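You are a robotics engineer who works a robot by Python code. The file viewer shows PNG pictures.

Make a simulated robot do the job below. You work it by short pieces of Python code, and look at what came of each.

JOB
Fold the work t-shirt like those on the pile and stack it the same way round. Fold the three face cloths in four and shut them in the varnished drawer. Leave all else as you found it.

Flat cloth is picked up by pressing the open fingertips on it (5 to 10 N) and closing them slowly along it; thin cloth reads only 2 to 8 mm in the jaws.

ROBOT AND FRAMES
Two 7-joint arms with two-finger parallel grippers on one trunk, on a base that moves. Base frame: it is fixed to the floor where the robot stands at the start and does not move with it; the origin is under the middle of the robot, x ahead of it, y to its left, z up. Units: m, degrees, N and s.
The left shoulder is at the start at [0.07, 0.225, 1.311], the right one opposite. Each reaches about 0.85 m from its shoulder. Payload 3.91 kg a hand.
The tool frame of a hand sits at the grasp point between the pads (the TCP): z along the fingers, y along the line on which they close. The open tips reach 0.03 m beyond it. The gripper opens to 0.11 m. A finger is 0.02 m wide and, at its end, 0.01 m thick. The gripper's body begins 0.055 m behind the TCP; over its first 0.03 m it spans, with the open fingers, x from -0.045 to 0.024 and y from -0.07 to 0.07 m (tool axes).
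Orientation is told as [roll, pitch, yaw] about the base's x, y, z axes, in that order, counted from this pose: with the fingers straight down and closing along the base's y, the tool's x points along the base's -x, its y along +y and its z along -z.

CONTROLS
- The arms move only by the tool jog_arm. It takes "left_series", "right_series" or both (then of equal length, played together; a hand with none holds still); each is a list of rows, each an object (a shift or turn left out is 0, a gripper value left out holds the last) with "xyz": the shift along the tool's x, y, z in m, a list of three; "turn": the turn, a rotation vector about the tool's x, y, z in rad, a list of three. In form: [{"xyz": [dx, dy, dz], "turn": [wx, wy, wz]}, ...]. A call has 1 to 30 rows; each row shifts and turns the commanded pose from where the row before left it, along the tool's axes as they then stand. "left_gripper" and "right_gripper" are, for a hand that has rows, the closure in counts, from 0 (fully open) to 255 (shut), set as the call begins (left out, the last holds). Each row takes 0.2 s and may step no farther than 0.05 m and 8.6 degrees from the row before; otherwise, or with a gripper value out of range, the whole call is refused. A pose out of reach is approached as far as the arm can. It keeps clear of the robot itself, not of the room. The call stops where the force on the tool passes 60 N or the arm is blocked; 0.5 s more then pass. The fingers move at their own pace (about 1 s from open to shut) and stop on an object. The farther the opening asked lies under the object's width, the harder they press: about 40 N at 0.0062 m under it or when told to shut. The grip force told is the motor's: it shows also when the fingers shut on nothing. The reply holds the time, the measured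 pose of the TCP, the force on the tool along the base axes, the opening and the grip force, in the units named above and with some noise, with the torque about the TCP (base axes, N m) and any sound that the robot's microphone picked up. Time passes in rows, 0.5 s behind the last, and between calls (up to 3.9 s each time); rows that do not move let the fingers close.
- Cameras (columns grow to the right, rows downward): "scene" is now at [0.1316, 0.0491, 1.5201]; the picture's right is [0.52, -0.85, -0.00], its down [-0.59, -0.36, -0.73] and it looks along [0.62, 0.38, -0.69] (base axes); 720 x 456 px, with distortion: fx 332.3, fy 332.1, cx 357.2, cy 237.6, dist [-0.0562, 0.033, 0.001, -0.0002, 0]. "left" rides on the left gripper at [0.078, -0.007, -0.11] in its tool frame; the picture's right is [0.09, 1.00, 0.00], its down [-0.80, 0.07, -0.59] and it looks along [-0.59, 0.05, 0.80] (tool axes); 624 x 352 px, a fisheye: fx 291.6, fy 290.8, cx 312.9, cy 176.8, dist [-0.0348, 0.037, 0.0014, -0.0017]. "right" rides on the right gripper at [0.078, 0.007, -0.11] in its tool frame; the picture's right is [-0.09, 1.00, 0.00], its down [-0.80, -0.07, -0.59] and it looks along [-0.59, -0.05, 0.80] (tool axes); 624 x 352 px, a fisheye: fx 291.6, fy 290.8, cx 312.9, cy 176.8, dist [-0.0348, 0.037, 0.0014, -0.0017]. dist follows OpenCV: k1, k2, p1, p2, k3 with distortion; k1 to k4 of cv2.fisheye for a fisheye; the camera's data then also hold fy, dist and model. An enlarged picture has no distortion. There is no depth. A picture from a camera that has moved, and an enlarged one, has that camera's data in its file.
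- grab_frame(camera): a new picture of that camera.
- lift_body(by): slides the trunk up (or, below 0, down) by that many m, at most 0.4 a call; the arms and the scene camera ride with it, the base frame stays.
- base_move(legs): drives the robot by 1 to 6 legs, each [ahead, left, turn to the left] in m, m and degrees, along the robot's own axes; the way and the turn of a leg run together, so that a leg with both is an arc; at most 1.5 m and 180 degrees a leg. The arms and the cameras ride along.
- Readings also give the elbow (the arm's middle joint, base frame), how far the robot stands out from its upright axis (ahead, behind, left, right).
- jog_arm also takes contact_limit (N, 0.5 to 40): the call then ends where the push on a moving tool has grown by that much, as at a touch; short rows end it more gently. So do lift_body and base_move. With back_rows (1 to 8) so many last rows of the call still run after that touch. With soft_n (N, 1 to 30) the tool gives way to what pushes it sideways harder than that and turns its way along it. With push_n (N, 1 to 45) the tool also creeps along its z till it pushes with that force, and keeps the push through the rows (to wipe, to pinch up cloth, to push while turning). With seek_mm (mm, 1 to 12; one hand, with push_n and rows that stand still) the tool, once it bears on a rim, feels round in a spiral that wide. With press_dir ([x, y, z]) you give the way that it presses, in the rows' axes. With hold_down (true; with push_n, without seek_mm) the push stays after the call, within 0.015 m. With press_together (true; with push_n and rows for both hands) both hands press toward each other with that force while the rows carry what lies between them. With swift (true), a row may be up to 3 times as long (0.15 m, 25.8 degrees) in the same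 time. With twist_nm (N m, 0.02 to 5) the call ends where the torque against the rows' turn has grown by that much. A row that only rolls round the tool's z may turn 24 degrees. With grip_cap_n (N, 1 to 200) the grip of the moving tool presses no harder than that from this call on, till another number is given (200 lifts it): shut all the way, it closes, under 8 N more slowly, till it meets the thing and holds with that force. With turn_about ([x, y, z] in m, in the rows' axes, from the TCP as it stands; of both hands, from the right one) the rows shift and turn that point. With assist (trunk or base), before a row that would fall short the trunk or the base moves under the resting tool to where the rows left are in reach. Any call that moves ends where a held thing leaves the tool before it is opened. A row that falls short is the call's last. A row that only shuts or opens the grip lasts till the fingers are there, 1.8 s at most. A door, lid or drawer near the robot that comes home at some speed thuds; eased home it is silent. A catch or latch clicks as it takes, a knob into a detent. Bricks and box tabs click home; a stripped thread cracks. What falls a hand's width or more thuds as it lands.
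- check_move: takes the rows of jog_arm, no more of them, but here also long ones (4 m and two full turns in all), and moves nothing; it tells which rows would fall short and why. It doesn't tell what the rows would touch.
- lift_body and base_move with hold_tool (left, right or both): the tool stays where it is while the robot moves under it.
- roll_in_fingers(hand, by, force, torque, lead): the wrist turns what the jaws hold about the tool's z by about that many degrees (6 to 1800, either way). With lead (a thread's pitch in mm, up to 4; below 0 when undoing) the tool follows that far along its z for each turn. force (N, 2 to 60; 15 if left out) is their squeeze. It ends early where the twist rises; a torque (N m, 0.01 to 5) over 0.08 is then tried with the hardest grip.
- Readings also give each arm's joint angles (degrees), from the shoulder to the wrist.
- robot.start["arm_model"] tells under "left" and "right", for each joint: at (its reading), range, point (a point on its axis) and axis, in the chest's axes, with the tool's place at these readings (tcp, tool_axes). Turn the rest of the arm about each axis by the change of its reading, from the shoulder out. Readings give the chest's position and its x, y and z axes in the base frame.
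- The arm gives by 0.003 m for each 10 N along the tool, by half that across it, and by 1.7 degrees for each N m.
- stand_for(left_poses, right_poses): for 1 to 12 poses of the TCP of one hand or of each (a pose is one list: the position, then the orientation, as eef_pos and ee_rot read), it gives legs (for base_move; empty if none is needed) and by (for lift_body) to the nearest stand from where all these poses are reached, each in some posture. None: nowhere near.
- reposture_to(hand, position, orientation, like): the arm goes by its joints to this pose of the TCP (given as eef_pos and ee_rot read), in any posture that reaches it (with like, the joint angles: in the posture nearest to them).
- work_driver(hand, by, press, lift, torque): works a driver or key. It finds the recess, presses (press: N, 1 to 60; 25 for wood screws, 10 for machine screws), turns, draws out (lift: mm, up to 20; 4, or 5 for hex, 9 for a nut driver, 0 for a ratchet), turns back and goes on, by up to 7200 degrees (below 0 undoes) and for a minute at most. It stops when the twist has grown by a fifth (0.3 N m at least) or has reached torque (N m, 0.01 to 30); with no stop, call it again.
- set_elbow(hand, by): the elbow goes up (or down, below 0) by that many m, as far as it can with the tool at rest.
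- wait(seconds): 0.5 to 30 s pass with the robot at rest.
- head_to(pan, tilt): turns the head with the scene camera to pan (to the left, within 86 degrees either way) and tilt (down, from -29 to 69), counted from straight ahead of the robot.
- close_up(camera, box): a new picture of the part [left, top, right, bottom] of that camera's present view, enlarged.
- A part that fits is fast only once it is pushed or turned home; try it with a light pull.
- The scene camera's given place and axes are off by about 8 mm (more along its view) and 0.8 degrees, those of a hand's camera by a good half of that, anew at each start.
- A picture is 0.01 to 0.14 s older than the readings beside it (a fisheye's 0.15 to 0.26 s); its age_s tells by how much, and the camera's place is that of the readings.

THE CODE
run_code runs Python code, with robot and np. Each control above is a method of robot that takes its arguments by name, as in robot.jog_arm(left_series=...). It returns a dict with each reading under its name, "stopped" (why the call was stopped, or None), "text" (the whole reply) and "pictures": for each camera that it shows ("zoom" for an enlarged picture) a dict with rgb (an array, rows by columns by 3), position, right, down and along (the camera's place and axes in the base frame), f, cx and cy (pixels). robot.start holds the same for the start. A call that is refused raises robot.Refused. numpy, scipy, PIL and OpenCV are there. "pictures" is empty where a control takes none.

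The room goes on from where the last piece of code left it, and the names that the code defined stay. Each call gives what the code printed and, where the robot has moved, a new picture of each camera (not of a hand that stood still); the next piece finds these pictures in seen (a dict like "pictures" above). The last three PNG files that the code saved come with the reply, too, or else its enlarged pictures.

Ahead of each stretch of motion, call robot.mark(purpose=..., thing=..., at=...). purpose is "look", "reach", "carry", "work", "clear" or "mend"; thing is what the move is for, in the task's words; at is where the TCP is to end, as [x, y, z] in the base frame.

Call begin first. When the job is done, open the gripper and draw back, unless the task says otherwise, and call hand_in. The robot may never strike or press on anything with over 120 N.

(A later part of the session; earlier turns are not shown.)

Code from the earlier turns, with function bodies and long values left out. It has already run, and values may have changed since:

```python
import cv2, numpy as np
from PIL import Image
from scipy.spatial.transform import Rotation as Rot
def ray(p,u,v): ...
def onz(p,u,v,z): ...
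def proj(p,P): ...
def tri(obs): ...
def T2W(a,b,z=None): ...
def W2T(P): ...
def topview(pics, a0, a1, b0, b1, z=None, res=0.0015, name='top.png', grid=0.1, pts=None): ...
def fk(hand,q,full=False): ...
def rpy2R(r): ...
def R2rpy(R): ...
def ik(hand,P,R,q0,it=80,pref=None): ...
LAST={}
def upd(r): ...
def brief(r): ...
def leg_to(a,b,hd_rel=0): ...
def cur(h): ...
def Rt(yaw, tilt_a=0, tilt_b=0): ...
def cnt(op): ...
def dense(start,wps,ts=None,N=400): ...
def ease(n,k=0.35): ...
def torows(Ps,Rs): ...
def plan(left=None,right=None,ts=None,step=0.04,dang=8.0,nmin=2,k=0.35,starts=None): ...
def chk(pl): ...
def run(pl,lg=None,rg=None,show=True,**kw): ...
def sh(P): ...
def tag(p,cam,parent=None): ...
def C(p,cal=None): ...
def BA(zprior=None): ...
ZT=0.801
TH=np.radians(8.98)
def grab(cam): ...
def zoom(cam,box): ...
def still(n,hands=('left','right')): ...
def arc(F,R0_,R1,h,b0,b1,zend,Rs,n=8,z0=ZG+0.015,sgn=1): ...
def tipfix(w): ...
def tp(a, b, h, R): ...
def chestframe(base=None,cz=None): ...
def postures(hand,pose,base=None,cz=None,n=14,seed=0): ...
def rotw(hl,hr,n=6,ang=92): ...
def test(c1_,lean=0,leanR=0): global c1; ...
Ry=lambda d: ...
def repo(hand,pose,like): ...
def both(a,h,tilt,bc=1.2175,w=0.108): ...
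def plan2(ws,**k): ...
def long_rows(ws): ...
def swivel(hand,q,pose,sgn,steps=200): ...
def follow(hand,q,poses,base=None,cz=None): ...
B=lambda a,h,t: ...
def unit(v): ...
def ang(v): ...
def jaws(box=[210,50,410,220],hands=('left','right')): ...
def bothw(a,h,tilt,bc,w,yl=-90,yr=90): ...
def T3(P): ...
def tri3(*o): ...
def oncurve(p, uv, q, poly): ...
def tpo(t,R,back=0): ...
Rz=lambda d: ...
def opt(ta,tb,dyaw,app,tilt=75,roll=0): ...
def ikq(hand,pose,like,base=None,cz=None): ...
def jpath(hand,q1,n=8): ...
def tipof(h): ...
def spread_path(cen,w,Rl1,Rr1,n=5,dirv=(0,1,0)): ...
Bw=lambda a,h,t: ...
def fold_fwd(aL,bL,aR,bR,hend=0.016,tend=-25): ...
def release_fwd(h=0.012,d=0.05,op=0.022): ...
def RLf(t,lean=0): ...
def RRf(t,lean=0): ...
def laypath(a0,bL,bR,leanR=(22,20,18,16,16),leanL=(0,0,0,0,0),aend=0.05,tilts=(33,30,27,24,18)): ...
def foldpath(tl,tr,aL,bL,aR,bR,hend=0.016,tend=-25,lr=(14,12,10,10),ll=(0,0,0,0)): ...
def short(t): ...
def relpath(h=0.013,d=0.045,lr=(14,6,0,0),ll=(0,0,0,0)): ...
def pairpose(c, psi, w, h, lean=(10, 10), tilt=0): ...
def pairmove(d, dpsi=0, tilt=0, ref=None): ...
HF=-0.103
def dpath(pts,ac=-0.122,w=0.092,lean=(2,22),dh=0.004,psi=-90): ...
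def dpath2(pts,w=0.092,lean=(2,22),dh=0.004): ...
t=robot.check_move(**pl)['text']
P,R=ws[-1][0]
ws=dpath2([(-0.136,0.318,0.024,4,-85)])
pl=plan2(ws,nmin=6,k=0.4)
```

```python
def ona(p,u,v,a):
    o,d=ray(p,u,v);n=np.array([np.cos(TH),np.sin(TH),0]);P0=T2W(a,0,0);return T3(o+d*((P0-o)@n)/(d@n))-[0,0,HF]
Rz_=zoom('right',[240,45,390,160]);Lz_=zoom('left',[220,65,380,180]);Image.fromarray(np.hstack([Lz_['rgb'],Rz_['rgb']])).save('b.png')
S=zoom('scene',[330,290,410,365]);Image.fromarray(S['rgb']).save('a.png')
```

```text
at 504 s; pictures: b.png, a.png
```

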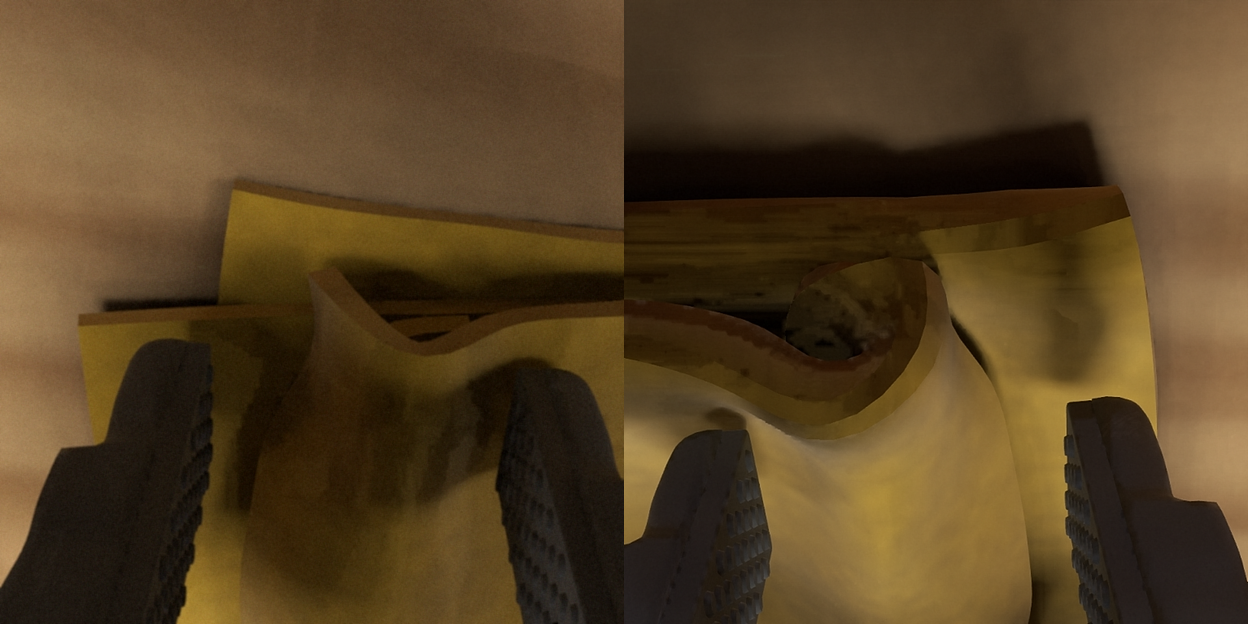

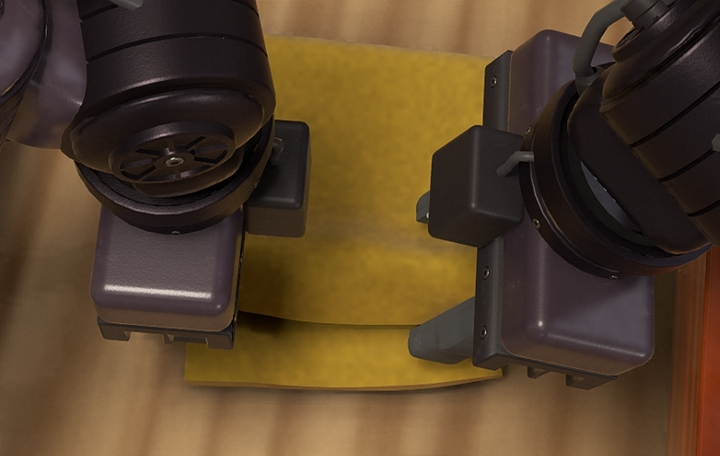

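```python
for u,v in[(1120,188),(1130,216),(925,262),(945,300),(900,400),(830,438),(740,400),(640,358),(800,290)]: print('R',u,v,ona(Rz_,u-624,v,-0.206))
for u,v in[(310,272),(422,354),(540,320),(80,324),(232,192)]: print('L',u,v,ona(Lz_,u,v,-0.069),ona(Lz_,u,v,-0.087))
print(tipof('left')-[0,0,HF],tipof('right')-[0,0,HF])
```

```text
R 1120 188 [-0.206   0.342  -0.0062]
R 1130 216 [-0.206   0.343  -0.0002]
R 925 262 [-0.206   0.3147  0.0103]
R 945 300 [-0.206   0.3176  0.0175]
R 900 400 [-0.206   0.3126  0.0353]
R 830 438 [-0.206   0.3044  0.0417]
R 740 400 [-0.206   0.2928  0.036 ]
R 640 358 [-0.206   0.2793  0.0294]
R 800 290 [-0.206   0.2984  0.0164]
L 310 272 [-0.069   0.3336  0.0298] [-0.087   0.3297 -0.0099]
L 422 354 [-0.069   0.3208  0.0481] [-0.087   0.3129  0.0141]
L 540 320 [-0.069   0.3034  0.0347] [-0.087   0.2899 -0.0036]
L 80 324 [-0.069   0.3596  0.0513] [-0.087   0.3639  0.0183]
L 232 192 [-0.069   0.3443  0.0064] [-0.087   0.3438 -0.0407]
[-0.0902  0.3226  0.0242] [-0.182   0.314   0.0279]
at 504 s; pictures: none, as the robot has not moved
```

```python
ws=dpath2([(-0.136,0.311,0.022,2,-85)])
robot.mark(purpose="mend", thing="yellow face cloth", at=ws[-1][0][0].tolist())
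r=run(plan2(ws,nmin=5,k=0.4),lg=255,rg=255,grip_cap_n=15)
for tl_ in(-22,-16,-10):
    ws=dpath2([(-0.136,0.309,0.04,tl_*0.5,-85),(-0.135,0.308,0.052,tl_,-85)])
    pl=plan2(ws,nmin=5,k=0.3,dang=6);t=robot.check_move(**pl)['text'];print(tl_,len(pl['left_series']),short(t))
    if 'every row' in t:break
if 'every row' in t: r=run(pl)
jaws([170,20,450,220])
```

```text
t 505.7 stopped None
  left ab [-0.0892  0.3153] z 0.7498 rot [1.8, -1.8, -166.0] F [-1.9, -1.1, -1.3] open 0.0238 gf 0.3 q [16.5, 4.4, -32.6, 68.8, -48.1, -72.1, -17.7]
  right ab [-0.1934  0.3071] z 0.7517 rot [-2.1, -22.0, 15.1] F [0.7, 3.4, -1.5] open 0.0244 gf 0.5 q [62.7, 31.2, -113.4, 81.9, -30.2, -6.1, 50.1]
  base ab [-0.1995  0.7441] hd -70.2 chest z 1.3091 out [0.5, 0.26, 0.31, 0.44]
   ["left joints allow a turn about the tool's z of: [250.0, -140.0]", "right joints allow a turn about the tool's z of: [220.0, -240.0]"]
-22 6 every row is in reach
t 508.9 stopped None
  left ab [-0.0866  0.3013] z 0.7776 rot [-21.7, -1.9, -165.2] F [-0.8, -1.0, -0.9] open 0.0076 gf 15.2 q [31.8, -12.0, -4.1, 38.1, -58.9, -94.5, -24.4]
  right ab [-0.1912  0.2928] z 0.7796 rot [23.5, -20.2, 5.1] F [0.4, 0.4, -2.2] open 0.0066 gf 16.4 q [66.2, 21.0, -110.4, 61.3, -51.1, 23.8, 53.2]
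  base ab [-0.1995  0.7441] hd -70.2 chest z 1.3091 out [0.58, 0.26, 0.29, 0.39]
   ["left joints allow a turn about the tool's z of: [170.0, 0.0]", "right joints allow a turn about the tool's z of: [140.0, -250.0]"]
at 509 s; pictures: scene, right, left, b.png
```

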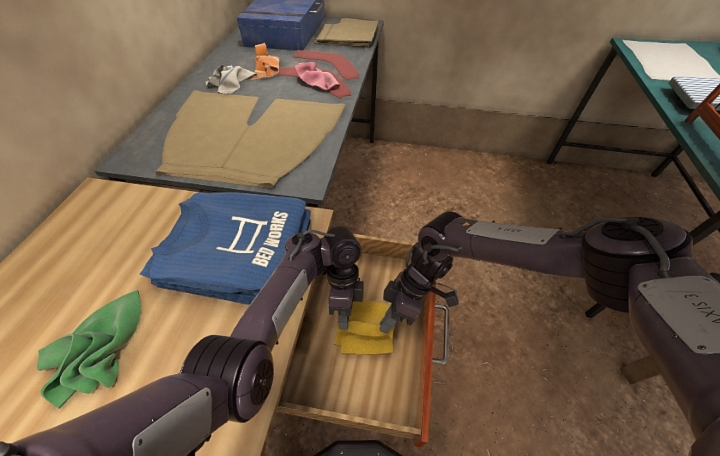

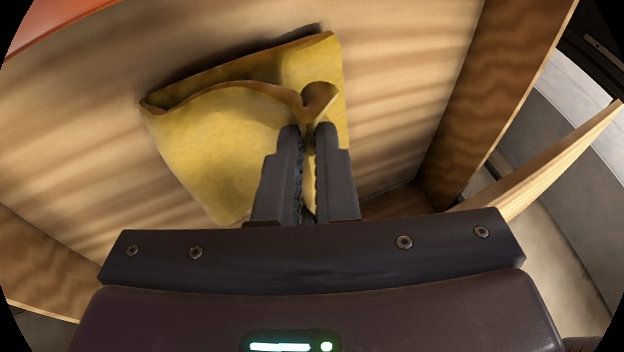

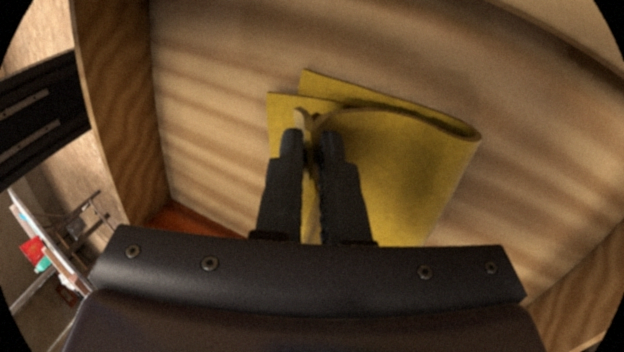

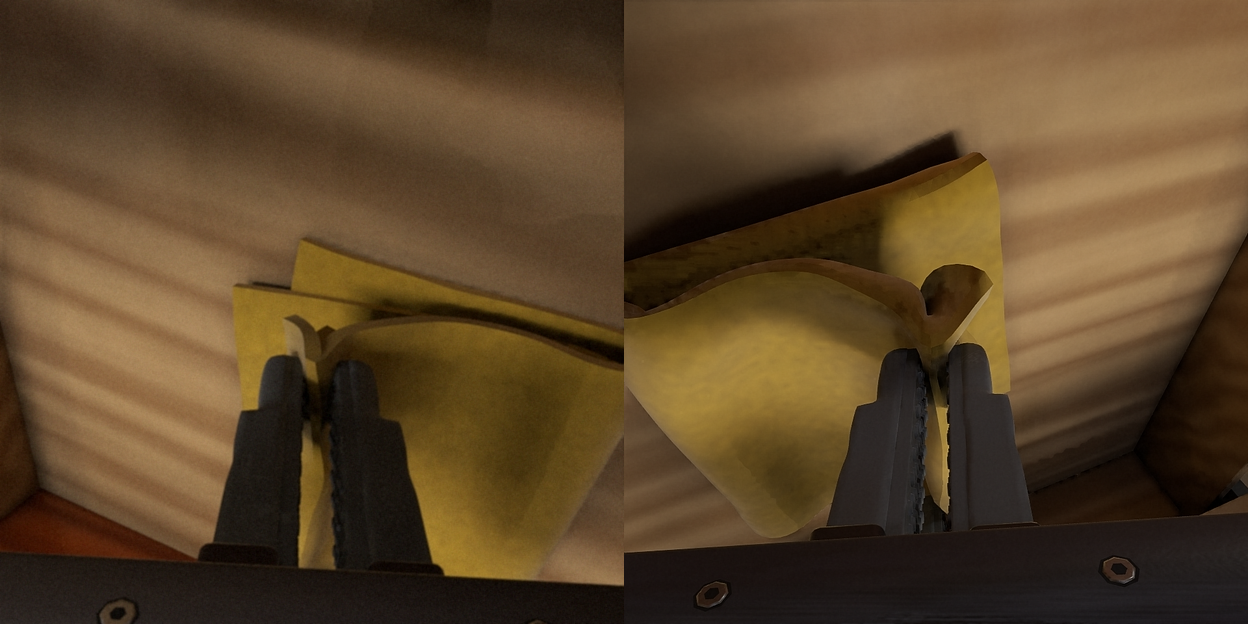

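```python
ws=dpath2([(-0.135,0.308,0.064,-22,-85)])
robot.mark(purpose="clear", thing="yellow face cloth", at=ws[-1][0][0].tolist())
pl=plan2(ws,nmin=6,k=0.9)
for k_ in pl: pl[k_]=[dict(xyz=[0,0,0])]*3+pl[k_][:]
r=run(pl,lg=cnt(0.07),rg=cnt(0.07))
S=zoom('scene',[310,275,430,375]);Image.fromarray(S['rgb']).save('a.png')
jaws([170,0,480,220])
```

```text
t 511.9 stopped None
  left ab [-0.0874  0.3006] z 0.7902 rot [-22.1, -2.1, -165.2] F [-0.4, -0.4, 0.2] open 0.0696 gf 0.0 q [34.0, -12.6, -1.1, 35.8, -67.5, -96.5, -16.9]
  right ab [-0.191   0.2922] z 0.7915 rot [23.7, -20.3, 5.5] F [-0.8, 1.8, -3.6] open 0.07 gf 0.0 q [67.5, 21.9, -109.9, 63.3, -52.3, 23.8, 53.5]
  base ab [-0.1995  0.7442] hd -70.2 chest z 1.309 out [0.58, 0.26, 0.29, 0.4]
   ["left joints allow a turn about the tool's z of: [170.0, 0.0]", "right joints allow a turn about the tool's z of: [140.0, -250.0]"]
at 512 s; pictures: scene, right, left, a.png, b.png
```

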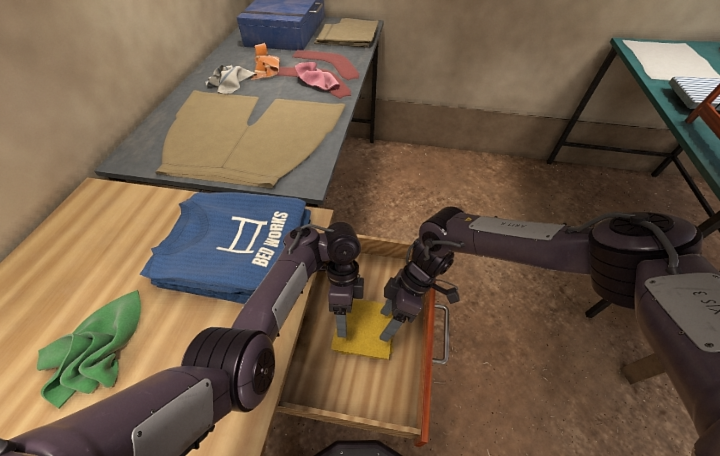

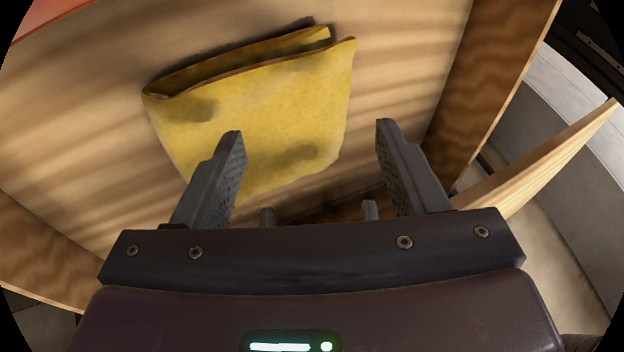

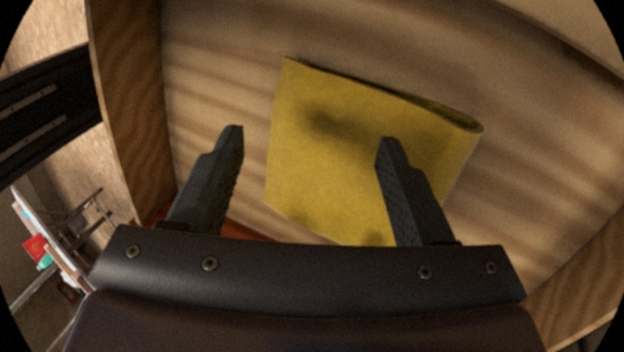

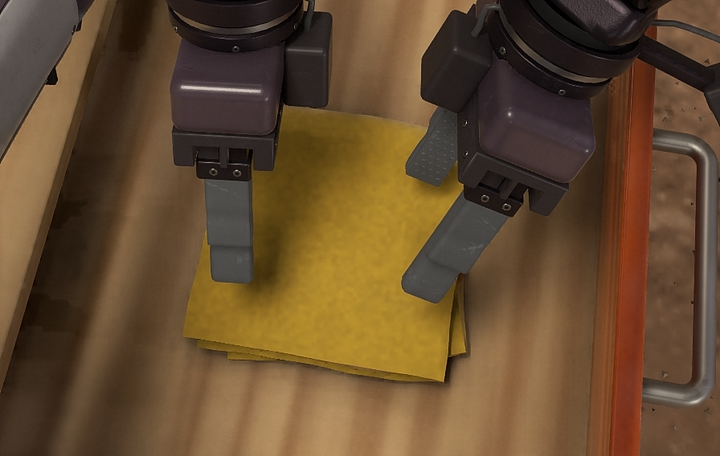

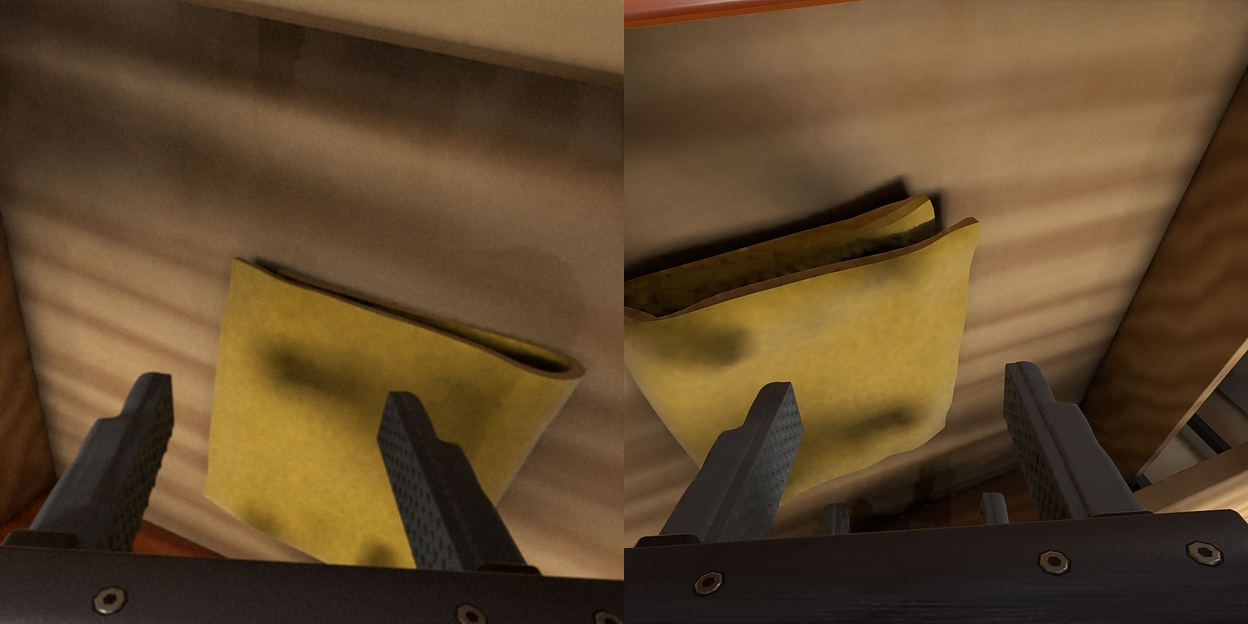

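```python
S=zoom('scene',[300,270,430,380]);topview([S],-0.26,0.0,0.15,0.42,res=0.0004,z=ZT+HF+0.016,grid=0.05)
G1=zoom('scene',[20,280,170,420]);Image.fromarray(G1['rgb']).resize((1440,912),Image.LANCZOS).save('a.png')
```

```text
at 512 s; pictures: top.png, a.png
```

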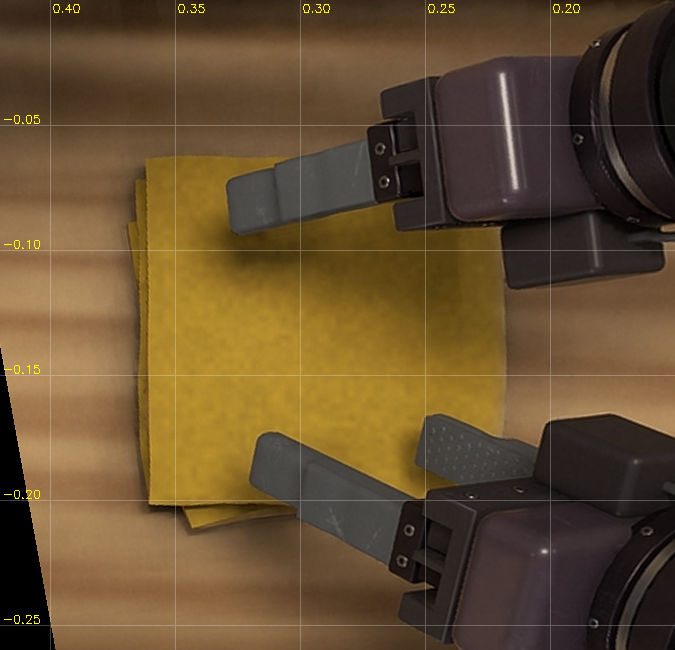

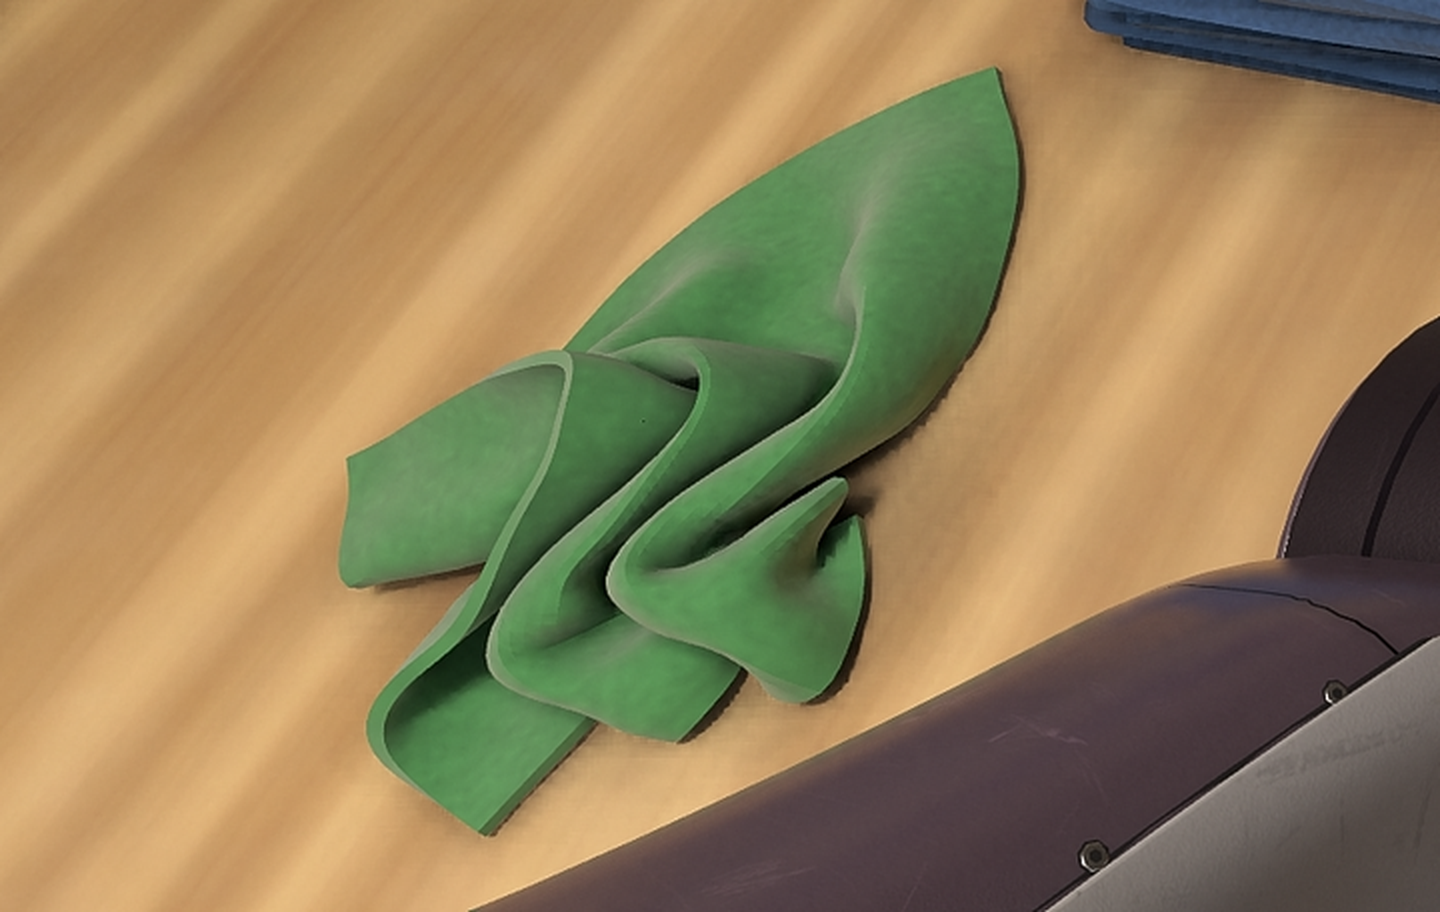

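```python
for n,(u,v) in dict(C1=(996,68),e1=(780,160),e2=(570,345),C2=(348,457),f=(350,585),C3=(487,835),x=(680,742),C4=(858,515),r1=(1020,180),r2=(930,400)).items():
    print(n,T3(onz(G1,u/2,v/2,ZT+0.004)))
topview([G1],0.28,0.62,0.30,0.68,res=0.0004,z=ZT+0.004,grid=0.05);
```

```text
C1 [0.4121 0.3402 0.004 ]
e1 [0.4669 0.3878 0.004 ]
e2 [0.4933 0.4619 0.004 ]
C2 [0.5385 0.5087 0.004 ]
f [0.507 0.544 0.004]
C3 [0.4126 0.5991 0.004 ]
x [0.3733 0.5661 0.004 ]
C4 [0.362  0.4954 0.004 ]
r1 [0.3777 0.3794 0.004 ]
r2 [0.3616 0.4571 0.004 ]
at 512 s; pictures: top.png
```

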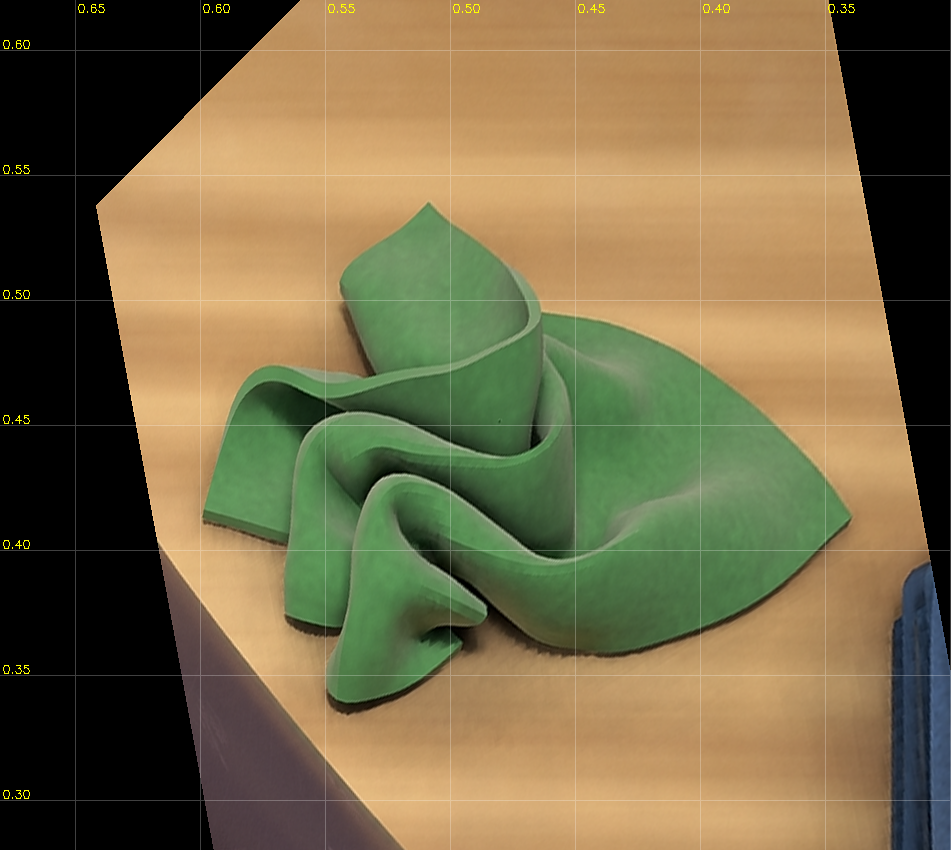

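```python
def dirv(d): return np.array([np.cos(np.radians(d)),np.sin(np.radians(d))])
C1=np.array([0.4121,0.3402])
gp=C1+0.018*dirv(131)+0.022*dirv(41);RG=Rt(131)
print(gp);postures('left',tp(*gp,0.005,RG))
wl=[tp(-0.085,0.32,0.06,Rt(-175,tilt_b=8)),tp(0.03,0.39,0.16,Rt(-190)),tp(0.25,0.40,0.15,Rt(-215)),tp(*gp,0.08,RG)]
print(short(robot.check_move(**plan(left=wl,step=0.045,k=0.1))['text']))
q,e,er=follow('left',LAST['left_joint angles'],wl);print(q.round(0),e)
RS=Rt(5,tilt_a=20)
wr=[tp(-0.172,0.29,HF+0.03,RS),tp(-0.172,0.29,HF+0.018,RS),tp(-0.05,0.185,HF+0.018,RS)]
print(short(robot.check_move(**plan(right=wr[:2],left=wl[:2],step=0.045,k=0.1))['text']))
postures('right',wr[-1])
```

```text
[0.4169 0.3682]
    left [  30.   37.   14.   40.  -70.  -66. -114.] margin 14 elbow [ 0.2   0.41 -0.19]
    left [ 44.  50. -40.  37. -74. -25. -89.] margin 10 elbow [ 0.22  0.45 -0.13]
    left [  70.   55. -106.   47.  -58.   13.  -62.] margin 26 elbow [ 0.24  0.46 -0.07]
    left [ 33.  15.  31.  50.  52. -83. 125.] margin 32 elbow [ 0.24  0.31 -0.23]
    left [ 57.  54. -74.  41. -68.  -3. -76.] margin 16 elbow [ 0.23  0.46 -0.1 ]
left hand would fall short: row 1, 2, 3, 4, 5, 6, 7, 8, 9, 10, 11, 12, 13, 14, 15, 16, 17, 18, 
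[  26.   17.   42.   68.  -34. -101. -161.] 2.2887833992611187e-16
left hand would fall short: row 1, 2, 3, 4, 5, 6, 7 (row 1: the arm would meet the robot's body
    right [  59.  -16. -145.   13.  -22.   36.   74.] margin 2 elbow [ 0.3  -0.13 -0.16]
    right [ 42. -15.  -5.  17. -17. -51. -56.] margin 8 elbow [ 0.28 -0.15 -0.2 ]
    right [ 39. -19.   6.  22.  -1. -55. -76.] margin 4 elbow [ 0.26 -0.13 -0.21]
at 512 s; pictures: scene
```

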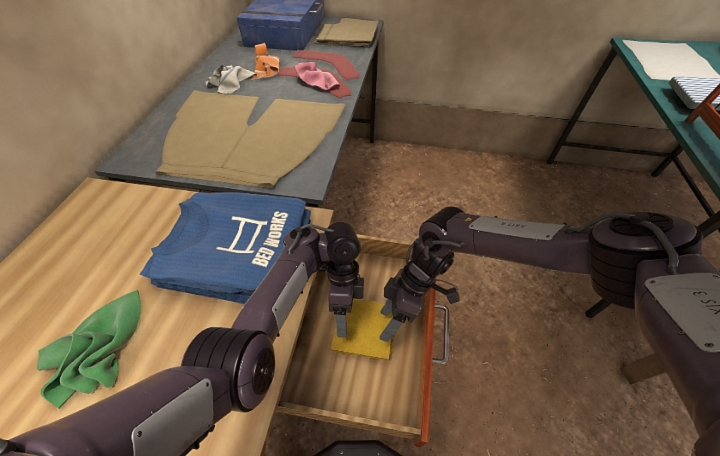

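```python
def Rp(psi,R): return Rot.from_euler('z',psi,degrees=True).as_matrix()@R
wl=[tp(-0.08,0.31,HF+0.085,Rp(-85,RLf(0,2))),tp(-0.05,0.33,0.05,Rp(-85,RLf(22,0))),tp(0.02,0.37,0.13,Rp(-80,RLf(35,0)))]
wr=[tp(-0.18,0.30,HF+0.06,Rt(5,tilt_a=21,tilt_b=12)),tp(-0.174,0.293,HF+0.045,RS),tp(-0.172,0.29,HF+0.028,RS)]
pl=plan(left=wl,right=wr,step=0.035,k=0.25);print(len(pl['left_series']),short(robot.check_move(**pl)['text']))
postures('right',tp(-0.05,0.39,HF+0.018,RS))
```

```text
11 every row is in reach
    right [ 48.  13. -97.  75. -40. -25.  51.] margin 36 elbow [ 0.29 -0.27 -0.2 ]
    right [  2.  -1. -33.  76. -31. -61. -22.] margin 22 elbow [ 0.09 -0.21 -0.3 ]
    right [ 23.  11. -62.  74. -45. -44.  20.] margin 34 elbow [ 0.19 -0.27 -0.27]
    right [ -8. -15. -22.  79.  -1. -66. -64.] margin 8 elbow [ 0.05 -0.14 -0.29]
    right [ -4.  -8. -26.  78. -16. -65. -44.] margin 15 elbow [ 0.06 -0.17 -0.3 ]
    right [ 33.  13. -76.  74. -45. -36.  33.] margin 36 elbow [ 0.23 -0.28 -0.24]
at 512 s; pictures: scene
```

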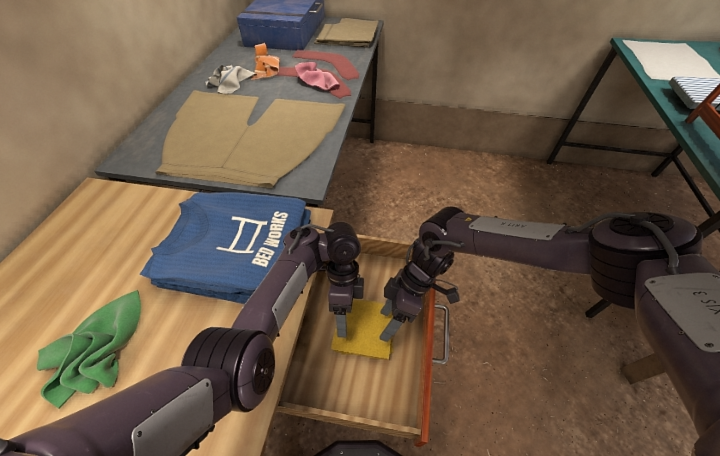

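```python
RS=Rt(1,tilt_a=20)
wr=[tp(-0.18,0.30,HF+0.06,Rt(3,tilt_a=21,tilt_b=12)),tp(-0.174,0.293,HF+0.045,RS),tp(-0.172,0.29,HF+0.024,RS)]
pl=plan(left=wl,right=wr,step=0.035,k=0.25)
robot.mark(purpose="reach", thing="yellow face cloth", at=wr[-1][0].tolist())
r=run(pl,lg=cnt(0.036),rg=cnt(0.075))
r=run(still(4,('right',)),push_n=4)
print(tipof('right')-[0,0,HF]);jaws([100,0,520,260],('right',))
```

```text
t 515.3 stopped None
  left ab [0.018  0.3854] z 0.9552 rot [34.9, 0.0, -161.4] F [-0.4, -0.7, -2.5] open 0.0356 gf 0.0 q [1.8, 46.3, -32.9, 132.8, -47.9, -73.0, 9.4]
  right ab [-0.1819  0.29  ] z 0.7511 rot [-0.2, -20.2, 10.1] F [0.6, 2.1, -0.9] open 0.0752 gf 0.1 q [62.4, 27.6, -111.0, 76.8, -34.1, -5.3, 54.5]
  base ab [-0.1995  0.7441] hd -70.2 chest z 1.3091 out [0.5, 0.26, 0.51, 0.42]
   ["left joints allow a turn about the tool's z of: [260.0, -290.0]", "right joints allow a turn about the tool's z of: [220.0, -250.0]"]
t 516.6 stopped None
  left ab [0.0181 0.3858] z 0.9552 rot [34.9, 0.0, -161.4] F [-0.6, -0.9, -2.3] open 0.0356 gf 0.0 q [1.7, 46.3, -32.8, 132.8, -47.9, -73.0, 9.4]
  right ab [-0.1794  0.29  ] z 0.7448 rot [-0.2, -20.2, 10.2] F [2.4, 1.2, -0.1] open 0.0752 gf 0.1 q [61.6, 26.6, -111.0, 75.2, -33.7, -5.1, 54.1]
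  base ab [-0.1995  0.7441] hd -70.2 chest z 1.3091 out [0.51, 0.26, 0.51, 0.42]
   ["right joints allow a turn about the tool's z of: [220.0, -250.0]"]
[-0.1691  0.2901  0.0186]
at 517 s; pictures: scene, right, left, b.png
```

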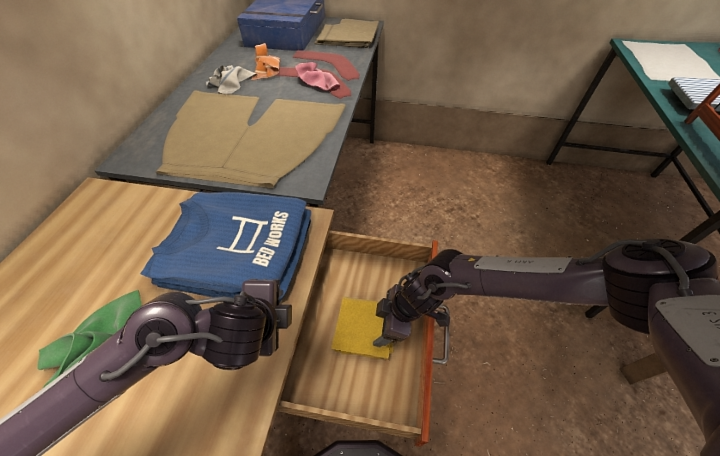

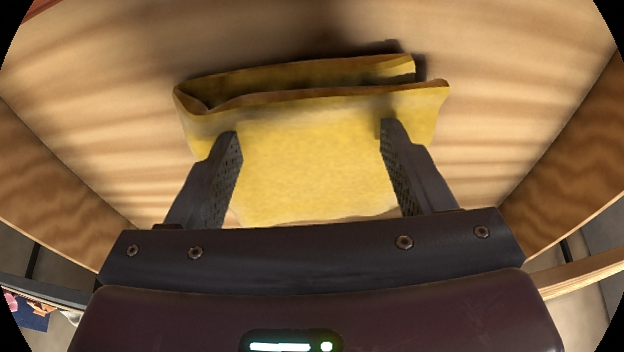

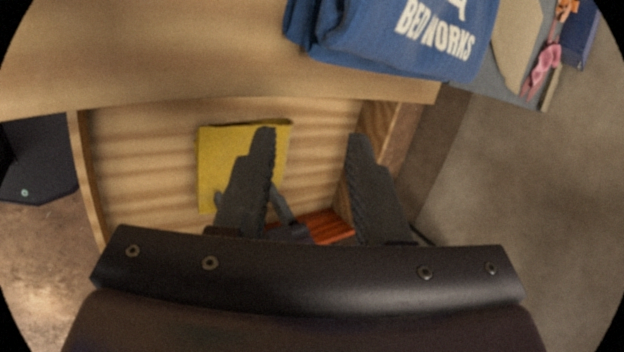

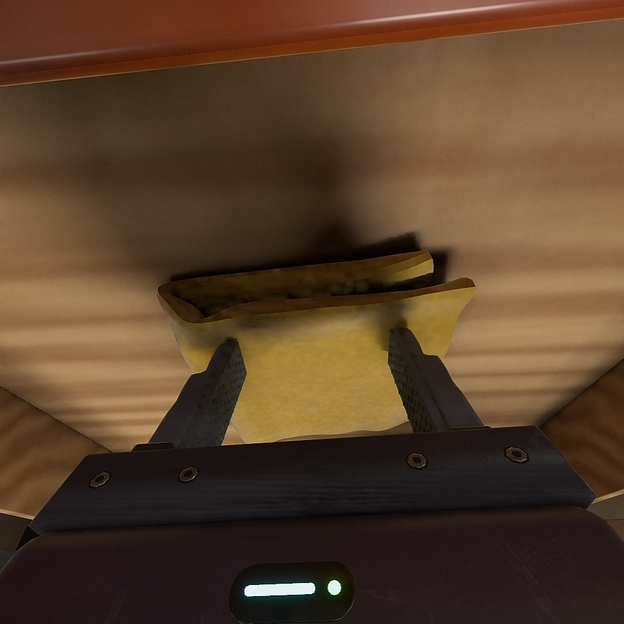

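```python
robot.mark(purpose="carry", thing="yellow face cloth", at=tp(-0.05,0.39,HF+0.013,RS)[0].tolist())
r=run(still(4,('right',)),push_n=4.5)
t0=tipof('right');print(t0-[0,0,HF])
pl=plan(right=[tp(t0[0]+0.115,t0[1]+0.10,t0[2],RS)],step=0.016,k=0.3);t=robot.check_move(**pl)['text'];print(len(pl['right_series']),short(t))
if 'every row' in t and t0[2]-HF<0.0165:
    r=run(pl,push_n=4.5);print(tipof('right')-[0,0,HF])
jaws([100,0,520,260],('right',))
```

```text
t 517.7 stopped None
  left ab [0.0181 0.3859] z 0.9552 rot [34.9, 0.0, -161.4] F [-0.5, -0.9, -2.3] open 0.0356 gf 0.0 q [1.7, 46.3, -32.8, 132.8, -47.9, -73.0, 9.4]
  right ab [-0.1781  0.2901] z 0.7399 rot [-0.2, -20.2, 10.2] F [0.4, 0.1, 4.0] open 0.0749 gf 0.0 q [61.0, 25.9, -111.0, 74.0, -33.3, -4.9, 53.8]
  base ab [-0.1995  0.7441] hd -70.2 chest z 1.3091 out [0.51, 0.26, 0.51, 0.42]
   ["right joints allow a turn about the tool's z of: [220.0, -250.0]"]
[-0.1678  0.2902  0.0137]
13 every row is in reach
t 520.8 stopped None
  left ab [0.0187 0.3859] z 0.9551 rot [34.9, 0.0, -161.4] F [-0.5, -1.0, -2.1] open 0.0356 gf 0.0 q [1.7, 46.3, -32.8, 132.8, -48.0, -73.0, 9.4]
  right ab [-0.0623  0.3896] z 0.7413 rot [-0.3, -19.9, 10.0] F [-2.0, 0.1, 0.2] open 0.0752 gf 0.0 q [54.5, 11.7, -107.5, 75.7, -36.5, -20.1, 62.7]
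  base ab [-0.1995  0.7442] hd -70.2 chest z 1.3091 out [0.44, 0.26, 0.51, 0.34]
   ["right joints allow a turn about the tool's z of: [210.0, -270.0]"]
[-0.052   0.3896  0.0151]
at 521 s; pictures: scene, right, b.png
```

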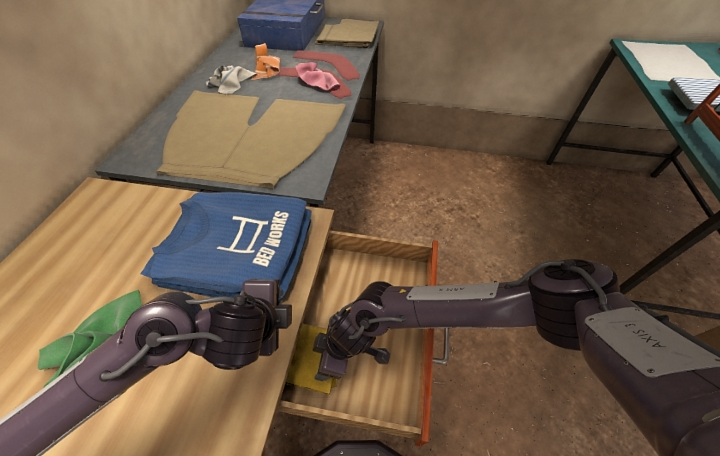

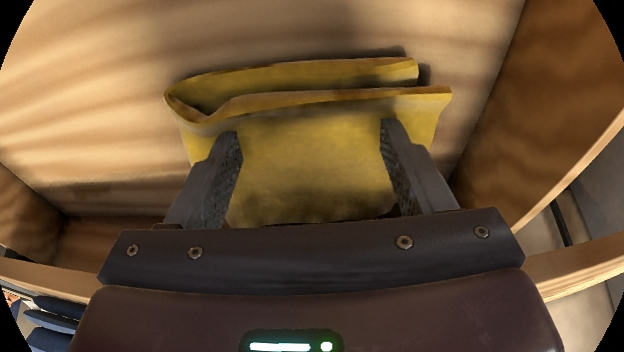

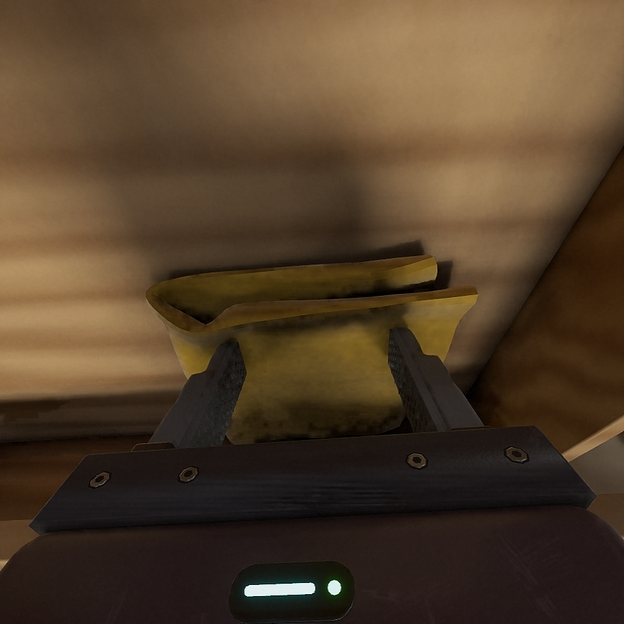

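```python
t0=tipof('right')
wr=[tp(t0[0]-0.008,t0[1],t0[2]+0.035,RS),tp(-0.13,0.39,0.04,Rt(10,tilt_a=20,tilt_b=-10)),tp(-0.24,0.37,0.15,Rt(10,tilt_a=22,tilt_b=-30))]
pl=plan(right=wr,step=0.04,k=0.3);t=robot.check_move(**pl)['text'];print(len(pl['right_series']),short(t))
robot.mark(purpose="clear", thing="yellow face cloth", at=wr[-1][0].tolist())
if 'every row' in t: r=run(pl,rg=cnt(0.045))
goal=tp(*gp,0.07,RG);q1,e,er=ikq('left',goal,[70,55,-106,47,-58,13,-62]);print(q1.round(0),e);jpath('left',q1)
S=zoom('scene',[260,300,380,410]);Image.fromarray(S['rgb']).save('a.png')
```

```text
10 every row is in reach
t 524.0 stopped None
  left ab [0.0177 0.3858] z 0.9551 rot [34.9, 0.0, -161.4] F [-0.2, -1.0, -3.2] open 0.0356 gf 0.1 q [1.5, 45.9, -32.2, 132.7, -48.5, -73.1, 9.4]
  right ab [-0.2517  0.3868] z 0.9742 rot [-34.4, -15.5, 23.6] F [0.5, 2.7, 2.3] open 0.0452 gf 0.1 q [76.3, 65.4, -116.5, 142.9, -23.5, -54.5, 40.3]
  base ab [-0.1995  0.7442] hd -70.2 chest z 1.3084 out [0.43, 0.26, 0.51, 0.56]
   ["right joints allow a turn about the tool's z of: [140.0, -230.0]"]
[  79.   61. -105.   56.  -66.    9.  -62.] 4.1910000110727263e-16
   0.0 tip [0.0194 0.3711 0.1313] elbow [ 0.09  0.43 -0.21]
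   0.14 tip [0.0185 0.3553 0.0796] elbow [ 0.13  0.44 -0.2 ]
   0.29 tip [0.0439 0.3469 0.034 ] elbow [ 0.16  0.44 -0.18]
   0.43 tip [0.0949 0.3428 0.0011] elbow [ 0.19  0.45 -0.15]
   0.57 tip [ 0.1662  0.3419 -0.0131] elbow [ 0.21  0.46 -0.13]
   0.71 tip [ 0.2493  0.3448 -0.0057] elbow [ 0.22  0.46 -0.09]
   0.86 tip [0.3354 0.3532 0.0232] elbow [ 0.22  0.47 -0.06]
   1.0 tip [0.417  0.3681 0.0699] elbow [ 0.22  0.48 -0.03]
at 524 s; pictures: scene, right, a.png
```

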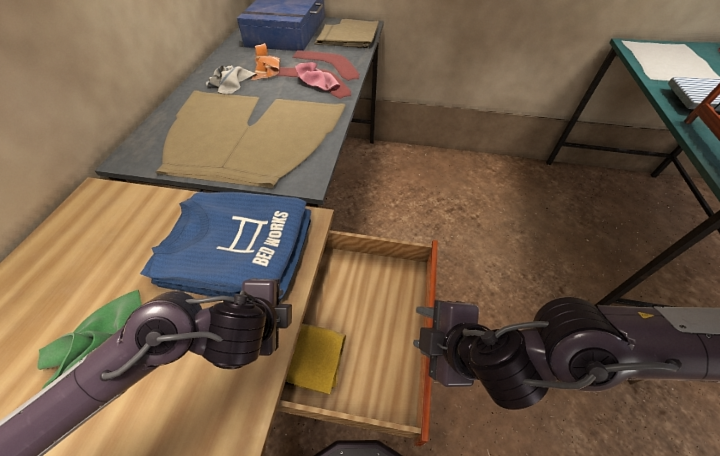

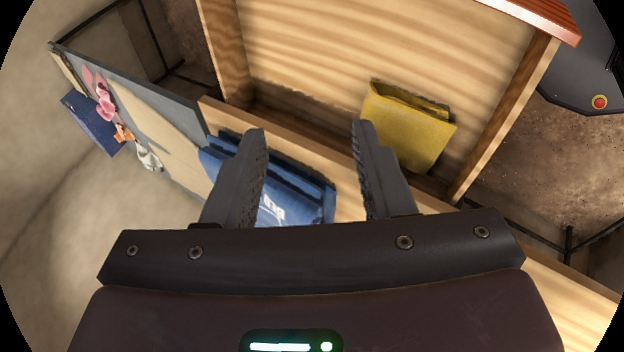

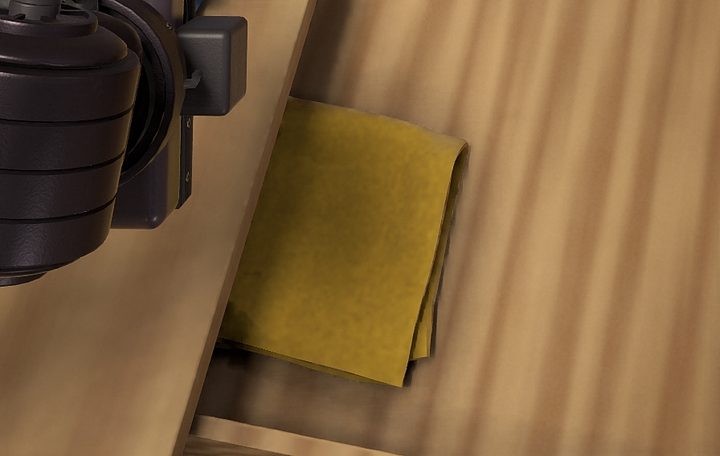

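```python
wl=[tp(0.2,0.385,0.135,Rp(-100,RLf(20,0))),tp(0.37,0.37,0.09,Rt(138,tilt_b=-4)),tp(*gp,0.03,RG)]
pl=plan(left=wl,step=0.04,k=0.25);print(len(pl['left_series']),robot.check_move(**pl)['text'])
tr=swivel('left',LAST['left_joint angles'],cur('left'),1)
for qq,el in tr[::8]+tr[-1:]: print('  ',qq.round(0),el.round(3))
```

```text
14 every row is in reach
   [  1.  45. -31. 132. -47. -73.   7.] [ 0.089  0.431 -0.215]
   [ -7.  43. -28. 133. -33. -74. -10.] [ 0.062  0.422 -0.225]
   [-11.  41. -28. 134. -16. -74. -27.] [ 0.042  0.414 -0.231]
   [-14.  39. -30. 134.   0. -74. -44.] [ 0.029  0.405 -0.236]
   [-14.  36. -33. 134.  17. -74. -60.] [ 0.021  0.393 -0.243]
   [-15.  32. -36. 133.  33. -74. -77.] [ 0.017  0.376 -0.254]
   [-15.  26. -37. 132.  48. -73. -95.] [ 0.013  0.35  -0.267]
   [ -16.   17.  -35.  131.   60.  -70. -114.] [ 0.002  0.308 -0.281]
   [ -20.    4.  -30.  131.   64.  -66. -132.] [-0.017  0.244 -0.288]
   [ -24.  -12.  -24.  131.   62.  -60. -147.] [-0.035  0.164 -0.276]
   [ -27.  -23.  -20.  131.   59.  -57. -155.] [-0.04   0.112 -0.258]
at 524 s; pictures: scene
```

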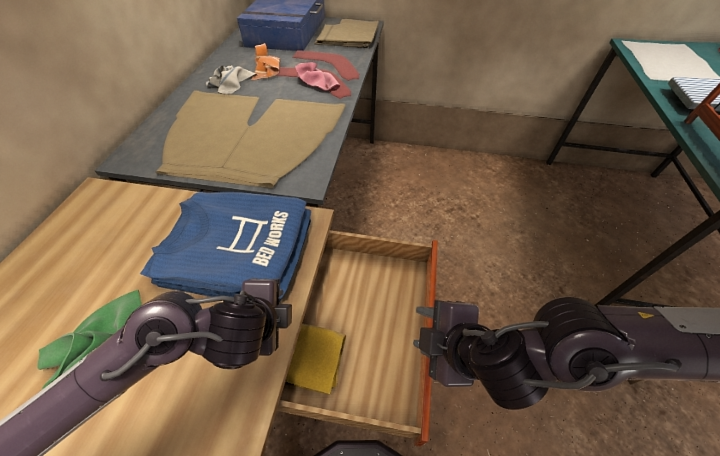

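```python
robot.mark(purpose="reach", thing="green face cloth", at=wl[-1][0].tolist())
r=robot.set_elbow(hand='left',by=0.17);brief(r)
pl=plan(left=wl,step=0.04,k=0.25);t=robot.check_move(**pl)['text'];print(len(pl['left_series']),t)
if 'every row' in t:
    r=run(pl);print(tipof('left'))
    Lz_=zoom('left',[170,0,450,240]);Image.fromarray(Lz_['rgb']).save('b.png')
```

```text
t 526.4 stopped None
  left ab [0.0178 0.3854] z 0.9552 rot [35.0, 0.1, -161.4] F [-0.9, -2.0, -2.6] open 0.0356 gf 0.0 q [78.2, 50.5, -108.7, 131.9, -60.7, -57.9, 69.2]
  right ab [-0.252   0.3866] z 0.974 rot [-34.3, -15.6, 23.6] F [0.7, 3.2, 3.1] open 0.0452 gf 0.0 q [76.2, 65.4, -116.6, 142.9, -23.3, -54.6, 40.2]
  base ab [-0.1995  0.7442] hd -70.2 chest z 1.3084 out [0.43, 0.26, 0.52, 0.56]
14 every row is in reach
t 530.3 stopped None
  left ab [0.4169 0.3698] z 0.8611 rot [-0.2, -0.1, 140.0] F [-0.3, -1.7, 0.0] open 0.0356 gf 0.0 q [80.9, 58.5, -118.3, 56.1, -56.5, 14.7, -56.3]
  right ab [-0.2505  0.3867] z 0.9745 rot [-34.4, -15.5, 23.6] F [-0.8, 1.4, 1.1] open 0.0452 gf 0.1 q [76.1, 65.4, -116.8, 142.9, -22.8, -54.7, 39.7]
  base ab [-0.1995  0.7441] hd -70.2 chest z 1.3092 out [0.57, 0.26, 0.61, 0.56]
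   ["left joints allow a turn about the tool's z of: [130.0, -250.0]"]
[0.417  0.3699 0.0301]
at 530 s; pictures: scene, left, b.png
```

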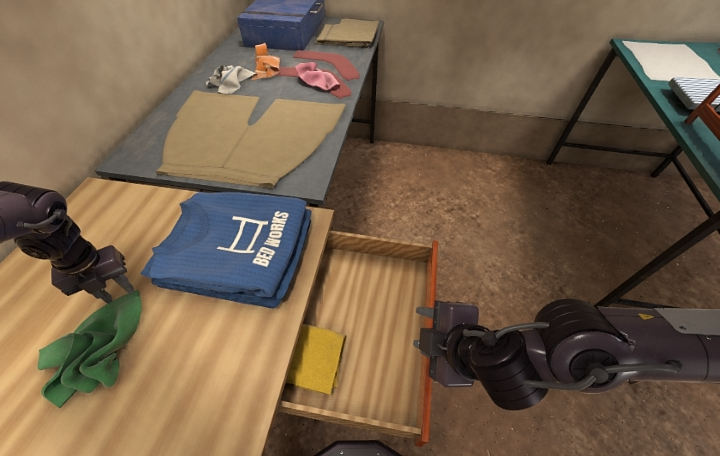

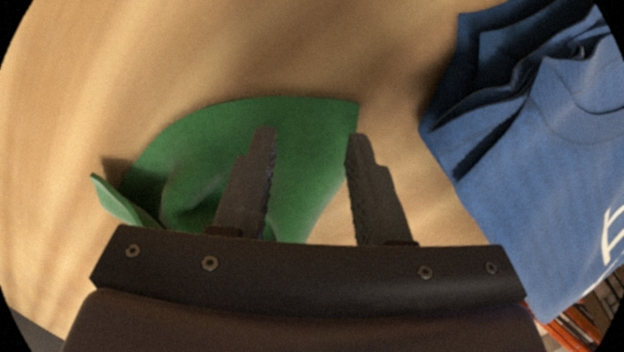

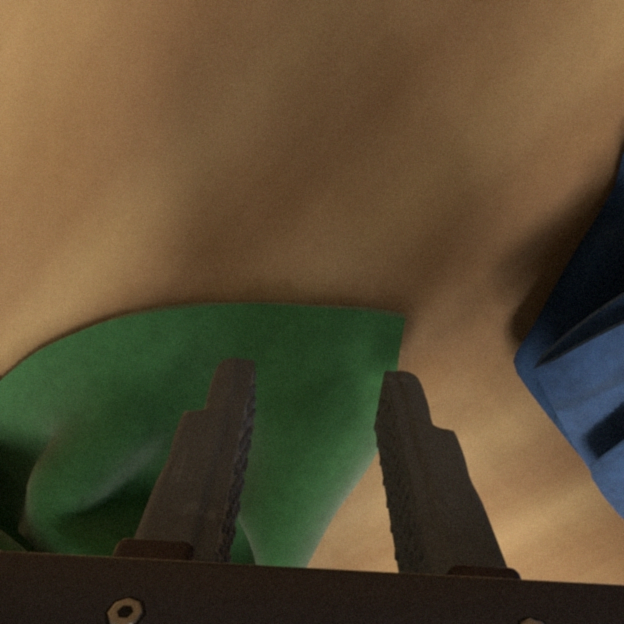

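```python
def overlay(p,pose,op,h=0.004,name='b.png',extra=None):
    im=np.ascontiguousarray(p['rgb']).copy();P,R=pose;T=P+R[:,2]*0.03
    for s in(-1,1):
        pts=np.array([T+R[:,0]*x+R[:,1]*s*(op/2+y) for x,y in[(-0.01,0),(0.01,0),(0.01,0.009),(-0.01,0.009)]])
        uv=proj(p,pts);cv2.polylines(im,[uv.round().astype(np.int32)],True,(255,0,0),1)
    if name: Image.fromarray(im).save(name)
    return im
print(T3(onz(Lz_,405,317,ZT+0.004)),T3(onz(Lz_,378,450,ZT+0.004)),T3(onz(Lz_,230,303,ZT+0.004)))
overlay(Lz_,tp(*gp,0.004,RG),0.036);
```

```text
[0.4059 0.3418 0.004 ] [0.3701 0.3833 0.004 ] [0.449  0.3799 0.004 ]
at 530 s; pictures: b.png
```

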